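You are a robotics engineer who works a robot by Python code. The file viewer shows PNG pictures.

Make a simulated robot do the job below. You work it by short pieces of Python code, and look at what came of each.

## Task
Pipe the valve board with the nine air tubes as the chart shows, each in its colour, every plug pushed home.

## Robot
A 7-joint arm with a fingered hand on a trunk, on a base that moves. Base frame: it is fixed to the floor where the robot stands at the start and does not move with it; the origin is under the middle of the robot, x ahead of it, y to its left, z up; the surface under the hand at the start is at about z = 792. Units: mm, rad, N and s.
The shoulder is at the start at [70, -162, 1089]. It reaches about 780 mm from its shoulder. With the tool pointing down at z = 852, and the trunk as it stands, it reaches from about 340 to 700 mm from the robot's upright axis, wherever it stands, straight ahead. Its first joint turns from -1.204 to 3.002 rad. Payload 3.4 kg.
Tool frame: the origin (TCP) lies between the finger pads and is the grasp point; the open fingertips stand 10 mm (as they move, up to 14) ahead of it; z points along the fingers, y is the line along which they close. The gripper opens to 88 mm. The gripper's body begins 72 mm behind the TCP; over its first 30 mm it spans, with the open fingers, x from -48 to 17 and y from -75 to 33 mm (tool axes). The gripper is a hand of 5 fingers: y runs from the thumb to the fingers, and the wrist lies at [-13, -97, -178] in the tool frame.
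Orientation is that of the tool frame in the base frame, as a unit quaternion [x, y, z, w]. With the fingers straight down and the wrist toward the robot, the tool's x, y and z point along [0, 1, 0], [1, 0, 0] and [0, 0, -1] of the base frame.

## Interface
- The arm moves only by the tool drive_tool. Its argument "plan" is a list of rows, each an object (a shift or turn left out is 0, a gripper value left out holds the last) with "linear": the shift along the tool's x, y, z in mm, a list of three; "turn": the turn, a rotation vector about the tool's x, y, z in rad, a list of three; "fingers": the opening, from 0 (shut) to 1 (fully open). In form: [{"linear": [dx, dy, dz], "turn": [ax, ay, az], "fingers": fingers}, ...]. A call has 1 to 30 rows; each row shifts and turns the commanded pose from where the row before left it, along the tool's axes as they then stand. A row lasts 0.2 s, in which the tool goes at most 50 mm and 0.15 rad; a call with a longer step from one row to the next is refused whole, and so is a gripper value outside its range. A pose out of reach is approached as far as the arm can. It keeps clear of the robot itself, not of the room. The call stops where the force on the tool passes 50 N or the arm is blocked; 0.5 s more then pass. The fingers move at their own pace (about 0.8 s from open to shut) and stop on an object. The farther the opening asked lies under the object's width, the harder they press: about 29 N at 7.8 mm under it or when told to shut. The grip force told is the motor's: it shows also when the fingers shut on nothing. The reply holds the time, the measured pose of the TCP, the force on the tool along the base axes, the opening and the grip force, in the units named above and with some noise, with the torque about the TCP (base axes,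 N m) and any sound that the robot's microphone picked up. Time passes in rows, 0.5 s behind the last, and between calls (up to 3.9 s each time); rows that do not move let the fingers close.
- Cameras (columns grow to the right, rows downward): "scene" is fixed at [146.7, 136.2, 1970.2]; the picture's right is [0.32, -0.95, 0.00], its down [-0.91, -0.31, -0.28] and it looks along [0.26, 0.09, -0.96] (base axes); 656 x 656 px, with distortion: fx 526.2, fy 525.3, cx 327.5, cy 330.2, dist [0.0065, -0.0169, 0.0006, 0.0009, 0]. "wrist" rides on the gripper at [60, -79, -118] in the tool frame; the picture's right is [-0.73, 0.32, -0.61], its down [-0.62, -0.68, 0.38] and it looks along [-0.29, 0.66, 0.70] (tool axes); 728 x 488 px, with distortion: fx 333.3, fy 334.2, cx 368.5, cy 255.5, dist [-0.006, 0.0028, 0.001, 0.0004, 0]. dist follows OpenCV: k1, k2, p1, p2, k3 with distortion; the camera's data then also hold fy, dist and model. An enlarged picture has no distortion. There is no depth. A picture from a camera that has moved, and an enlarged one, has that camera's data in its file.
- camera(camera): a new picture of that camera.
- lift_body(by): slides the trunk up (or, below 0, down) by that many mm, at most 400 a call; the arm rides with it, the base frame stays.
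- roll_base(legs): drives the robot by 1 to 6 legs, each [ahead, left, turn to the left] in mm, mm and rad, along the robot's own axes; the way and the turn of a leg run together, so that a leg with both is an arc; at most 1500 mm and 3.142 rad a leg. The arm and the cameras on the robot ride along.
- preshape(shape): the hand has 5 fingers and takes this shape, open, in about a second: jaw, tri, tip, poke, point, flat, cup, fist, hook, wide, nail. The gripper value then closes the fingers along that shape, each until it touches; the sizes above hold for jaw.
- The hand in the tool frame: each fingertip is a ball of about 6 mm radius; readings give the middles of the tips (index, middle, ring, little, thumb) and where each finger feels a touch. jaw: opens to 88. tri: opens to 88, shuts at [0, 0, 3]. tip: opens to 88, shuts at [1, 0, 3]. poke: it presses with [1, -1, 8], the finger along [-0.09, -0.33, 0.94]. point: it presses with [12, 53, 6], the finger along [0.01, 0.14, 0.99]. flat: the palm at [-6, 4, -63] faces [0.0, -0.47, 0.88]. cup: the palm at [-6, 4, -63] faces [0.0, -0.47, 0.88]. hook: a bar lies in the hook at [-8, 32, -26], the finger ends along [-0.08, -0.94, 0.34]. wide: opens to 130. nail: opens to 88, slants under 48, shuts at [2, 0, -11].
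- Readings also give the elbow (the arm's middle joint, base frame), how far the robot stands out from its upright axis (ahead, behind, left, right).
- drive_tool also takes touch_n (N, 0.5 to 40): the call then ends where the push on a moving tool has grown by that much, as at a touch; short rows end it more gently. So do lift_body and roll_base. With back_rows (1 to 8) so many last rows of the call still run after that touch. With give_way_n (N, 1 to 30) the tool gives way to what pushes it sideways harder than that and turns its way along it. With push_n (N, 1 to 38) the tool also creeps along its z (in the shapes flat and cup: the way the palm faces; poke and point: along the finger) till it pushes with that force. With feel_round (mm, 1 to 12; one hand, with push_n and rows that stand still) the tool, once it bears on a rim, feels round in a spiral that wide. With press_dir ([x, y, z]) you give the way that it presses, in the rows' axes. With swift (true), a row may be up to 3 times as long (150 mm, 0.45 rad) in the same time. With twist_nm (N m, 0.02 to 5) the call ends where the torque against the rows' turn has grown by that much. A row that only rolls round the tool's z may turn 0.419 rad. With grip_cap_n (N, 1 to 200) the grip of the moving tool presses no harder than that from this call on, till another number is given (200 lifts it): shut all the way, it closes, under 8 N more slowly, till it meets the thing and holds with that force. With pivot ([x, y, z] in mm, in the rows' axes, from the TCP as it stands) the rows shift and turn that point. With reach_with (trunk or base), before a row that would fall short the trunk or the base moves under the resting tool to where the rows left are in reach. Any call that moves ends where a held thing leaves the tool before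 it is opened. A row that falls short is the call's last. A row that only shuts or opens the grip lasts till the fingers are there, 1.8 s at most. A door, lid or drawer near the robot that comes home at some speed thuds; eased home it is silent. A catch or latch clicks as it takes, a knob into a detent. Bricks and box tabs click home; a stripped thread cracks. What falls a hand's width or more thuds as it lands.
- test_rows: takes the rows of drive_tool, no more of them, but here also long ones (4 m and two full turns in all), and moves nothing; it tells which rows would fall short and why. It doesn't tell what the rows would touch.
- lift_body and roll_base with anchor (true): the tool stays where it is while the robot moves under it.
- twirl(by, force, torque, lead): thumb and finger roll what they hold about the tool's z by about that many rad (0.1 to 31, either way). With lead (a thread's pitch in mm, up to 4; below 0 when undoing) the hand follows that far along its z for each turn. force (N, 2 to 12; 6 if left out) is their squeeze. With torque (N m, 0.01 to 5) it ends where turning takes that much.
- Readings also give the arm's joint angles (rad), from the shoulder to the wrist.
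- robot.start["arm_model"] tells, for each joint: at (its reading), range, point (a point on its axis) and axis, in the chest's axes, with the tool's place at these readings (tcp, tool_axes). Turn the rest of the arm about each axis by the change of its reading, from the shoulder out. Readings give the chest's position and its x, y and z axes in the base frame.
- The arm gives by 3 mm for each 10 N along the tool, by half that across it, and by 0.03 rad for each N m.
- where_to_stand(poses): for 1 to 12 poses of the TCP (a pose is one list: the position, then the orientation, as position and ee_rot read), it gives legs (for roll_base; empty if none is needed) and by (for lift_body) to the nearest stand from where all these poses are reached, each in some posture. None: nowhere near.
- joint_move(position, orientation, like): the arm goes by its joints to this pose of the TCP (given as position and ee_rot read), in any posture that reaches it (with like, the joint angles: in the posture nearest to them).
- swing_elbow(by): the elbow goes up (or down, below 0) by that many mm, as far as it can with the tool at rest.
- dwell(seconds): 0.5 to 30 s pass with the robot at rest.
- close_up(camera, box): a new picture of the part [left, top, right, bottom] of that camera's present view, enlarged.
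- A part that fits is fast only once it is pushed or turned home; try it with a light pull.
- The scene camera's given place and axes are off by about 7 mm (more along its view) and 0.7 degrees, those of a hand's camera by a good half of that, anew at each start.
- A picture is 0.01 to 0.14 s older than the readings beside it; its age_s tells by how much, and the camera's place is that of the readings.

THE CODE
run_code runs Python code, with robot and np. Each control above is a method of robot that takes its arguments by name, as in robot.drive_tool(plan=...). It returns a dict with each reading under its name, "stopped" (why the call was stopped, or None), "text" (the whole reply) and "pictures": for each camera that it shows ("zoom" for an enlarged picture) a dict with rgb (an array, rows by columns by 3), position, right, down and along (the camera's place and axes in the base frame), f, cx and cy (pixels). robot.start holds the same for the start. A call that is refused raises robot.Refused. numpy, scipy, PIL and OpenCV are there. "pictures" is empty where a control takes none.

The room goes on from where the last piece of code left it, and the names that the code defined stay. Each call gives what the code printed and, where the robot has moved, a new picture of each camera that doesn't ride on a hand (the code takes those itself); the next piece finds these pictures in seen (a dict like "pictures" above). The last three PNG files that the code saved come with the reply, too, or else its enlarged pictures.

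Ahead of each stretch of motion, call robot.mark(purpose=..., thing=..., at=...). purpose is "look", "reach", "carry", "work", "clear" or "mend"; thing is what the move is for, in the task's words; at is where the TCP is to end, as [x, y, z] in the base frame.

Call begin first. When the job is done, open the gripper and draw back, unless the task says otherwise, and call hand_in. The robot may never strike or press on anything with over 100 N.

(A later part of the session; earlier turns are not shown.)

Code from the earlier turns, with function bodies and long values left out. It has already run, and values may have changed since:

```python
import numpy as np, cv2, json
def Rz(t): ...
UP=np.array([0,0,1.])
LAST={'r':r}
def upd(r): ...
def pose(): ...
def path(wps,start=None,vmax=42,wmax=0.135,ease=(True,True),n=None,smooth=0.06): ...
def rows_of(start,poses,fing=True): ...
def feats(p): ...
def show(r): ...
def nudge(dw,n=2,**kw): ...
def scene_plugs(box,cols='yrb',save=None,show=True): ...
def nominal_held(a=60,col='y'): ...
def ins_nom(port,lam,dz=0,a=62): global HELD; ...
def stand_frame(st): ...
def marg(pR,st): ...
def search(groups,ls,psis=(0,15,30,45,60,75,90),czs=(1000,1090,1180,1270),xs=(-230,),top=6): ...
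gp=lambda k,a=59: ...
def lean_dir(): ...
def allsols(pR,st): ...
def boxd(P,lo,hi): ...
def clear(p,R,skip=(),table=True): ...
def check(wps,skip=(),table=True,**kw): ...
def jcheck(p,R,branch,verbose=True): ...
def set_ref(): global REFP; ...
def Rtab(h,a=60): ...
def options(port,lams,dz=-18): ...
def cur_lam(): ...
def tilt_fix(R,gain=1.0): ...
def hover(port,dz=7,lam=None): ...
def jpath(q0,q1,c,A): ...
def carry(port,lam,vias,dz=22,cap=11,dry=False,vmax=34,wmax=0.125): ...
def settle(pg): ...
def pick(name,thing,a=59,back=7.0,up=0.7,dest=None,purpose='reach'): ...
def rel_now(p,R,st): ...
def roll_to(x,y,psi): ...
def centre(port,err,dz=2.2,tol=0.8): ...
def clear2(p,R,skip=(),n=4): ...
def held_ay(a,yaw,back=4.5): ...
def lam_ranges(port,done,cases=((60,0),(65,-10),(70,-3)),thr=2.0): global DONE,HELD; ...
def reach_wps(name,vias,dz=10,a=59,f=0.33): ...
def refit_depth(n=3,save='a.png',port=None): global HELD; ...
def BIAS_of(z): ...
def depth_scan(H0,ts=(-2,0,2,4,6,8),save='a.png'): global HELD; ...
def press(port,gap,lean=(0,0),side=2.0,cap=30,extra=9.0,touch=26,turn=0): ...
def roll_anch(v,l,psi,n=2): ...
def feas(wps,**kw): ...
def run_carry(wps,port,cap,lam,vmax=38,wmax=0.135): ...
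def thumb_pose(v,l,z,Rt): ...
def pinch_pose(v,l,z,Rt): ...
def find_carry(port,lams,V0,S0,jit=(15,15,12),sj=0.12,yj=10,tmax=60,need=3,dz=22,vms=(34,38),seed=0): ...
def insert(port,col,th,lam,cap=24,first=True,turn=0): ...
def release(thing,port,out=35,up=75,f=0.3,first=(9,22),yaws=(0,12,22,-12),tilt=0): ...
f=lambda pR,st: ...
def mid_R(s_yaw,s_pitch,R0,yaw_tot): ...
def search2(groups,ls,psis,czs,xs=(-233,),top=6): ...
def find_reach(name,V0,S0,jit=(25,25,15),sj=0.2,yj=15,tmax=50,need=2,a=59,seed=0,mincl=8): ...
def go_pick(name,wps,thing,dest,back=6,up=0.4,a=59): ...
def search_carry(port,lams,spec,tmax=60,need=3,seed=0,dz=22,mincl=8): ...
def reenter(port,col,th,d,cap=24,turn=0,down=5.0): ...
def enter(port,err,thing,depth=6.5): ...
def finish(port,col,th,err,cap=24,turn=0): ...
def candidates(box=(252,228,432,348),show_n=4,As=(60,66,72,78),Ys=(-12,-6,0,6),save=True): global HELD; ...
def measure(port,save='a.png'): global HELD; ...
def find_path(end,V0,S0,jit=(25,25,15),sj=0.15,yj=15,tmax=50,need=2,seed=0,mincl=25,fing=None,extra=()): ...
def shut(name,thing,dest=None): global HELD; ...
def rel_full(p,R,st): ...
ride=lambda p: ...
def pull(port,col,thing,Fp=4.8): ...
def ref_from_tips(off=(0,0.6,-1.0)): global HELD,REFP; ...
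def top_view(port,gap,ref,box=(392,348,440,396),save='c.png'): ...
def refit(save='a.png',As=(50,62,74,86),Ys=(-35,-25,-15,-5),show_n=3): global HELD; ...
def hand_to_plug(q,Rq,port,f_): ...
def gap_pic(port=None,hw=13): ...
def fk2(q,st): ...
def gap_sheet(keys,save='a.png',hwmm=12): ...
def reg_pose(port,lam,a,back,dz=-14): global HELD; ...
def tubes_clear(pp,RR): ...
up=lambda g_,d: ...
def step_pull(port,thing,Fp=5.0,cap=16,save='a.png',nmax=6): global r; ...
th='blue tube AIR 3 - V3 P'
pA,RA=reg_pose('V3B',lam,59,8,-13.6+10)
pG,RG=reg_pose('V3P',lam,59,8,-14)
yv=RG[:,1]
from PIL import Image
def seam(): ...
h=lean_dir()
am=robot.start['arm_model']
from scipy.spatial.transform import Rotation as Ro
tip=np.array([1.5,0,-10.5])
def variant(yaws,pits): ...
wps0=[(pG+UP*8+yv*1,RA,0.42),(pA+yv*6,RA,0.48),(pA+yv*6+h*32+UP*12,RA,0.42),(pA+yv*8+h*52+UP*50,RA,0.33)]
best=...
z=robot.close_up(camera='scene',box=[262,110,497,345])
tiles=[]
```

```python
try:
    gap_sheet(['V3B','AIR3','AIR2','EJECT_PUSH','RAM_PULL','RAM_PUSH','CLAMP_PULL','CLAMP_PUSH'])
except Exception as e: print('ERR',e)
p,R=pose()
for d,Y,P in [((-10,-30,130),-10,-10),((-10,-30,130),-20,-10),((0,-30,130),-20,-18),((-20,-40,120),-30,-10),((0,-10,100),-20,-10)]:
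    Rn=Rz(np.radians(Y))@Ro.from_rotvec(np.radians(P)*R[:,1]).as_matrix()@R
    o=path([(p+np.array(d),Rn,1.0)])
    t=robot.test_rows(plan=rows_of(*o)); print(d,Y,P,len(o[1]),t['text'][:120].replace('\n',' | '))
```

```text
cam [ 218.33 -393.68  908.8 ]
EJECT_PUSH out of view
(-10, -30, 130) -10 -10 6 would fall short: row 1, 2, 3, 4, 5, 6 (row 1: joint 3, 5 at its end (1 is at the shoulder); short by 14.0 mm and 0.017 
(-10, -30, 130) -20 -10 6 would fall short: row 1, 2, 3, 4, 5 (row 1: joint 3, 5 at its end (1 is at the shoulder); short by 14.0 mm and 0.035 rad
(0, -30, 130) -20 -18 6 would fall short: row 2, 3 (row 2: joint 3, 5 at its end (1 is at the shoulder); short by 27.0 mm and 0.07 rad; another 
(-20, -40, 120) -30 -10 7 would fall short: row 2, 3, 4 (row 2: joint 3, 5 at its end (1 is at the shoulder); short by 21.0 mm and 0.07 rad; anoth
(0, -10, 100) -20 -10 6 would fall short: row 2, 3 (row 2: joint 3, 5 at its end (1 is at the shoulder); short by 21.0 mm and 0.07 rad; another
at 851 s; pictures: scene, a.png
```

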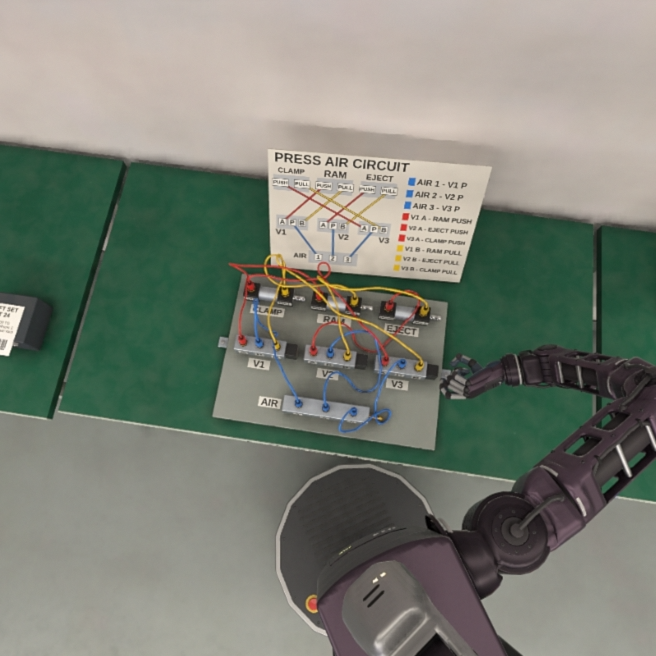

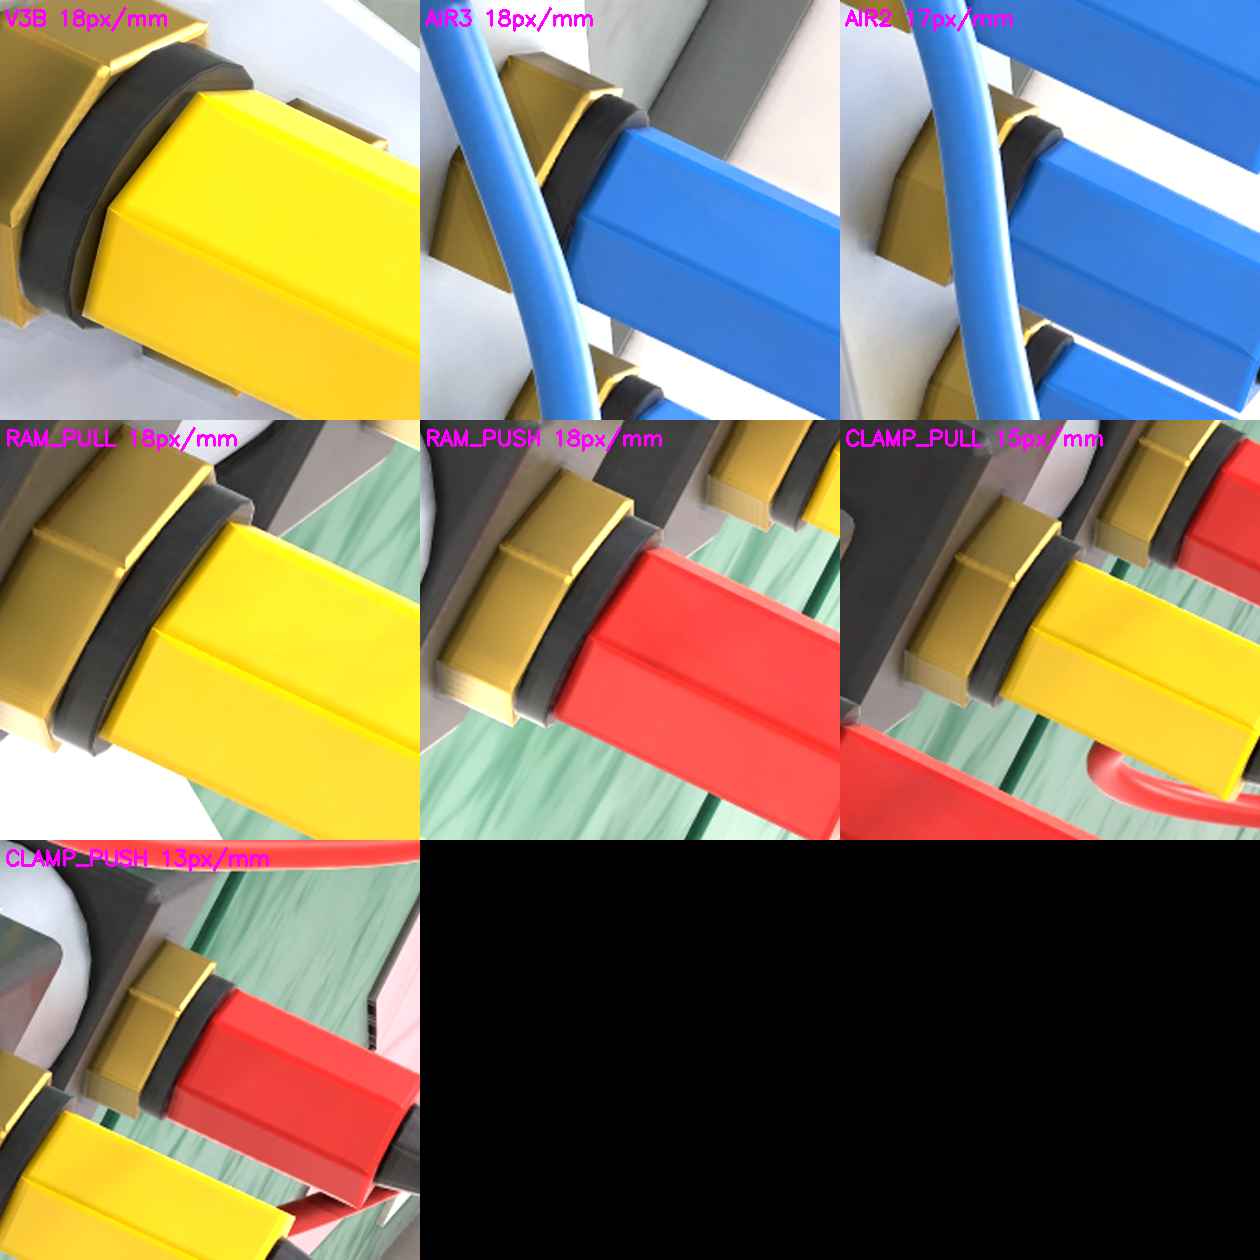

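```python
p,R=pose()
def RR(Y,P): return Rz(np.radians(Y))@Ro.from_rotvec(np.radians(P)*R[:,1]).as_matrix()@R
found=None
for (d1,Y1,P1,d2,Y2,P2) in [((0,-8,25),-12,-8,(0,-30,130),-24,-20),((0,-5,20),-14,-10,(0,-25,120),-28,-22),((5,-5,20),-16,-8,(10,-25,120),-35,-20),((10,0,20),-16,-12,(20,-20,120),-35,-25)]:
    ws=[(p+np.array(d1),RR(Y1,P1),0.6),(p+np.array(d2),RR(Y2,P2),1.0)]
    o=path(ws,vmax=25,wmax=0.1); rows=rows_of(*o)
    t=robot.test_rows(plan=rows); print(d2,Y2,P2,len(rows),t['text'][:120].replace('\n',' | '))
    if t['text'].startswith('every row'):
        found=(ws,rows)
        for q in o[1]: print('cam',(q[0]+q[1]@np.array([60,-79,-118])).round(),'wrist',(q[0]+q[1]@np.array([-13,-97,-178])).round())
        break
```

```text
(0, -30, 130) -24 -20 9 every row is in reach | fingertips at the last pose, as now bent (base frame): [[415.0, -47.0, 1047.0], [417.0, -84.0, 105
cam [ 481. -171.  907.] wrist [ 490. -204.  997.]
cam [ 472. -175.  909.] wrist [ 478. -212.  998.]
cam [ 460. -179.  912.] wrist [ 461. -221.  999.]
cam [ 450. -183.  925.] wrist [ 446. -229. 1009.]
cam [ 444. -187.  943.] wrist [ 436. -236. 1025.]
cam [ 438. -191.  961.] wrist [ 425. -243. 1041.]
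cam [ 433. -193.  976.] wrist [ 416. -247. 1054.]
cam [ 429. -195.  987.] wrist [ 410. -250. 1063.]
cam [ 428. -195.  991.] wrist [ 408. -251. 1067.]
at 851 s; pictures: scene
```

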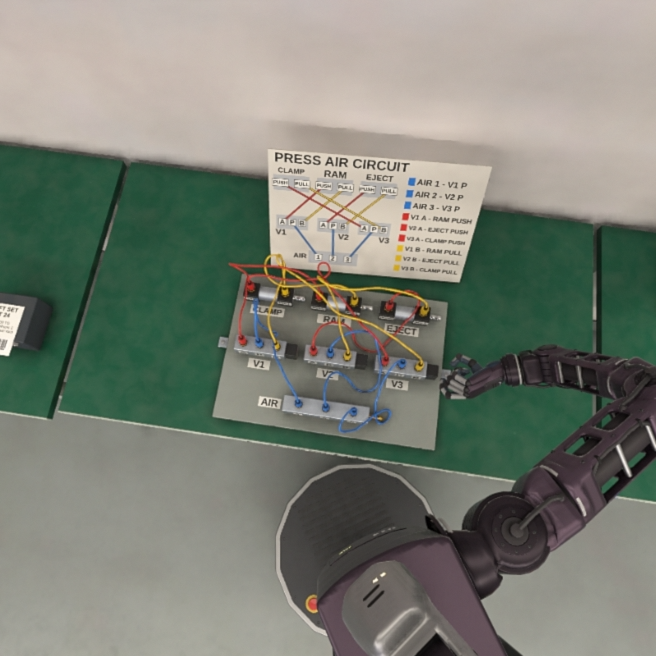

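```python
ws,rows=found
robot.mark(purpose='clear',thing='valve board',at=[float(x) for x in ws[-1][0]])
r=robot.drive_tool(plan=rows); LAST['f']=1.0
upd(r); show(r); print(r['text'][:400])
z=robot.close_up(camera='scene',box=[210,230,470,490]); Image.fromarray(z['pictures']['zoom']['rgb']).resize((1000,1000),Image.LANCZOS).save('a.png')
s0=robot.start['pictures']['scene']['rgb']; s1=robot.camera(camera='scene')['pictures']['scene']['rgb']
Image.fromarray(np.hstack([s0,s1])).save('b.png')
```

```text
[439.0, -51.9, 1044.2] [-0.3, 0.2, 0.9] 0.1 88.3 None [0.9, 50.2, 2.3] [0.2, -49.7, 0.6] {}
time: 853.6
position: [439.0, -51.9, 1044.2]
ee_rot: [-0.32, 0.651, 0.302, 0.619]
force: [-0.3, 0.2, 0.9]
torque: [-0.03, 0.01, -0.01]
opening: 88.3
grip_force: 0.1
shape: nail
fingertips: [[0.9, 50.2, 2.3], [-7.2, -3.2, -39.7], [-21.0, -6.5, -46.2], [-29.9, -7.4, -51.8], [0.2, -49.7, 0.6]]
joint angles: [1.335, 1.948, -2.258, 2.046, -2.707, -0.913, 2.049]
elbow: [297.2, -375.8, 1266.6]
joints all
at 854 s; pictures: scene, a.png, b.png
```

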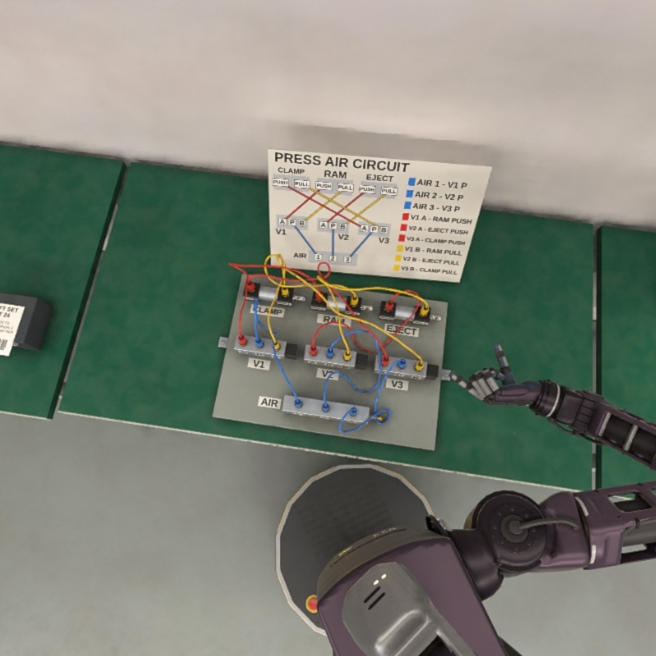

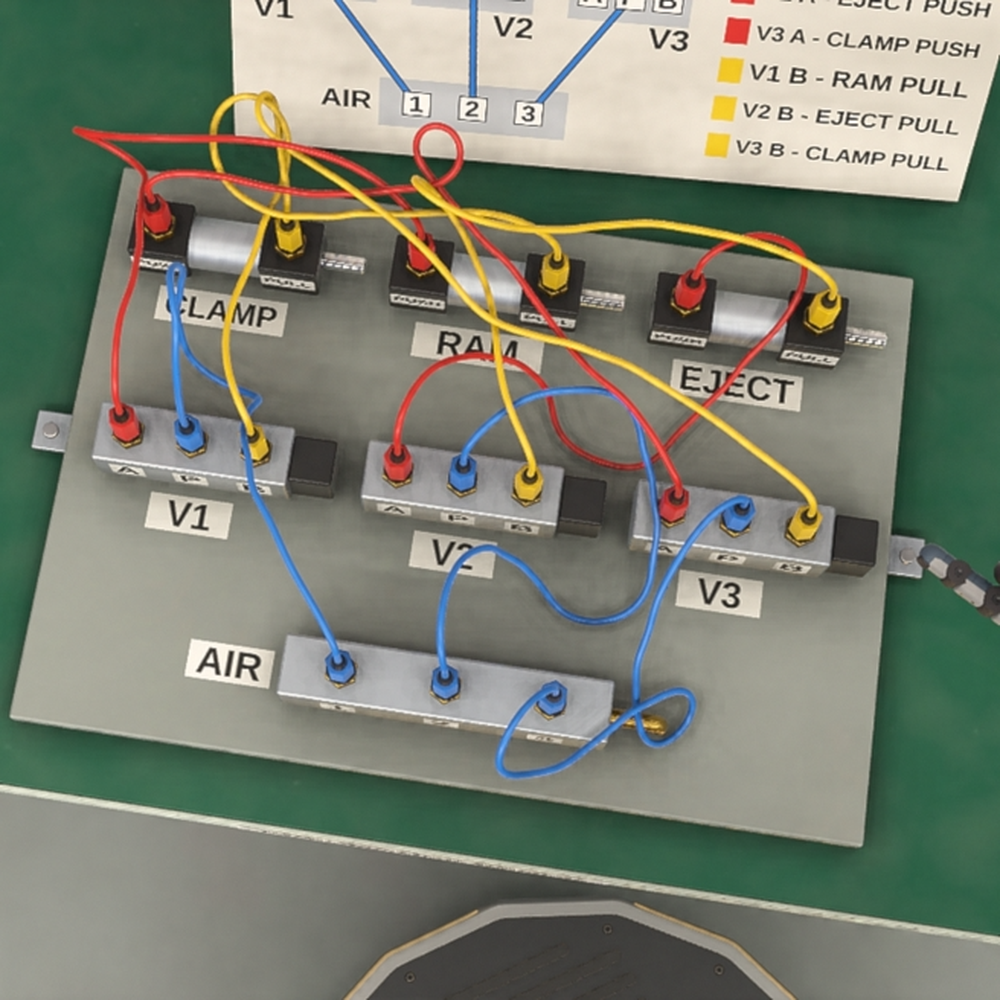

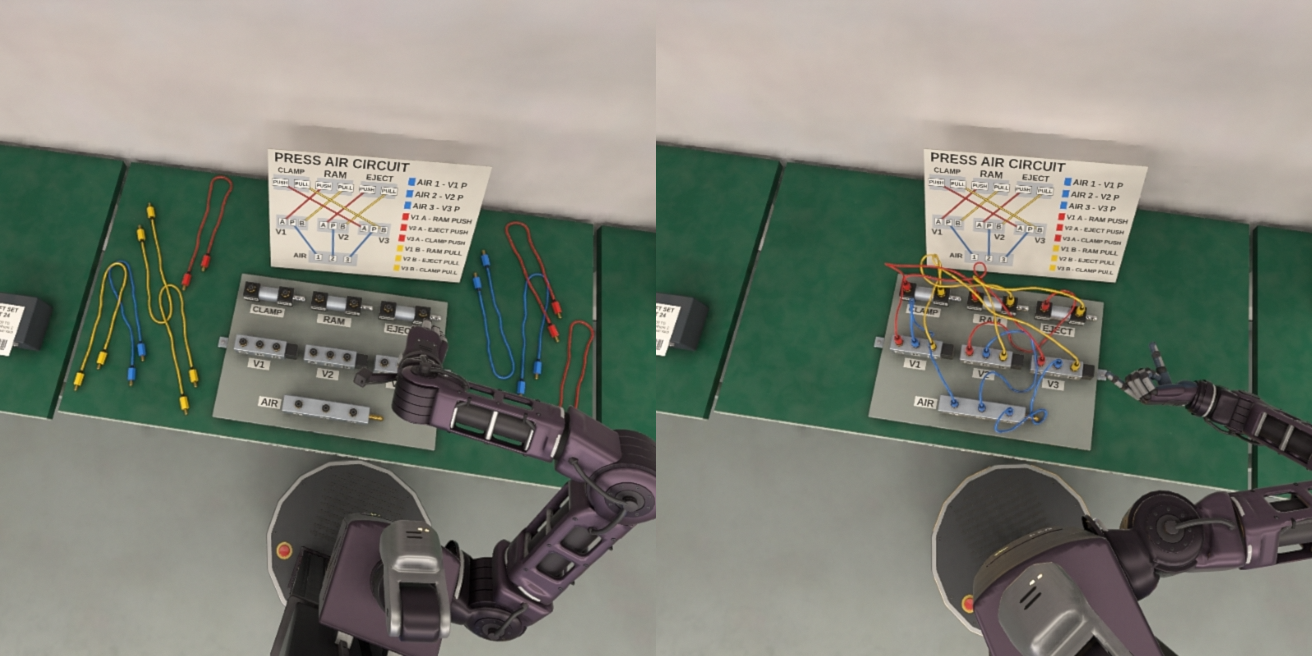

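Request:
hand_in()

```text
Handed in.
```

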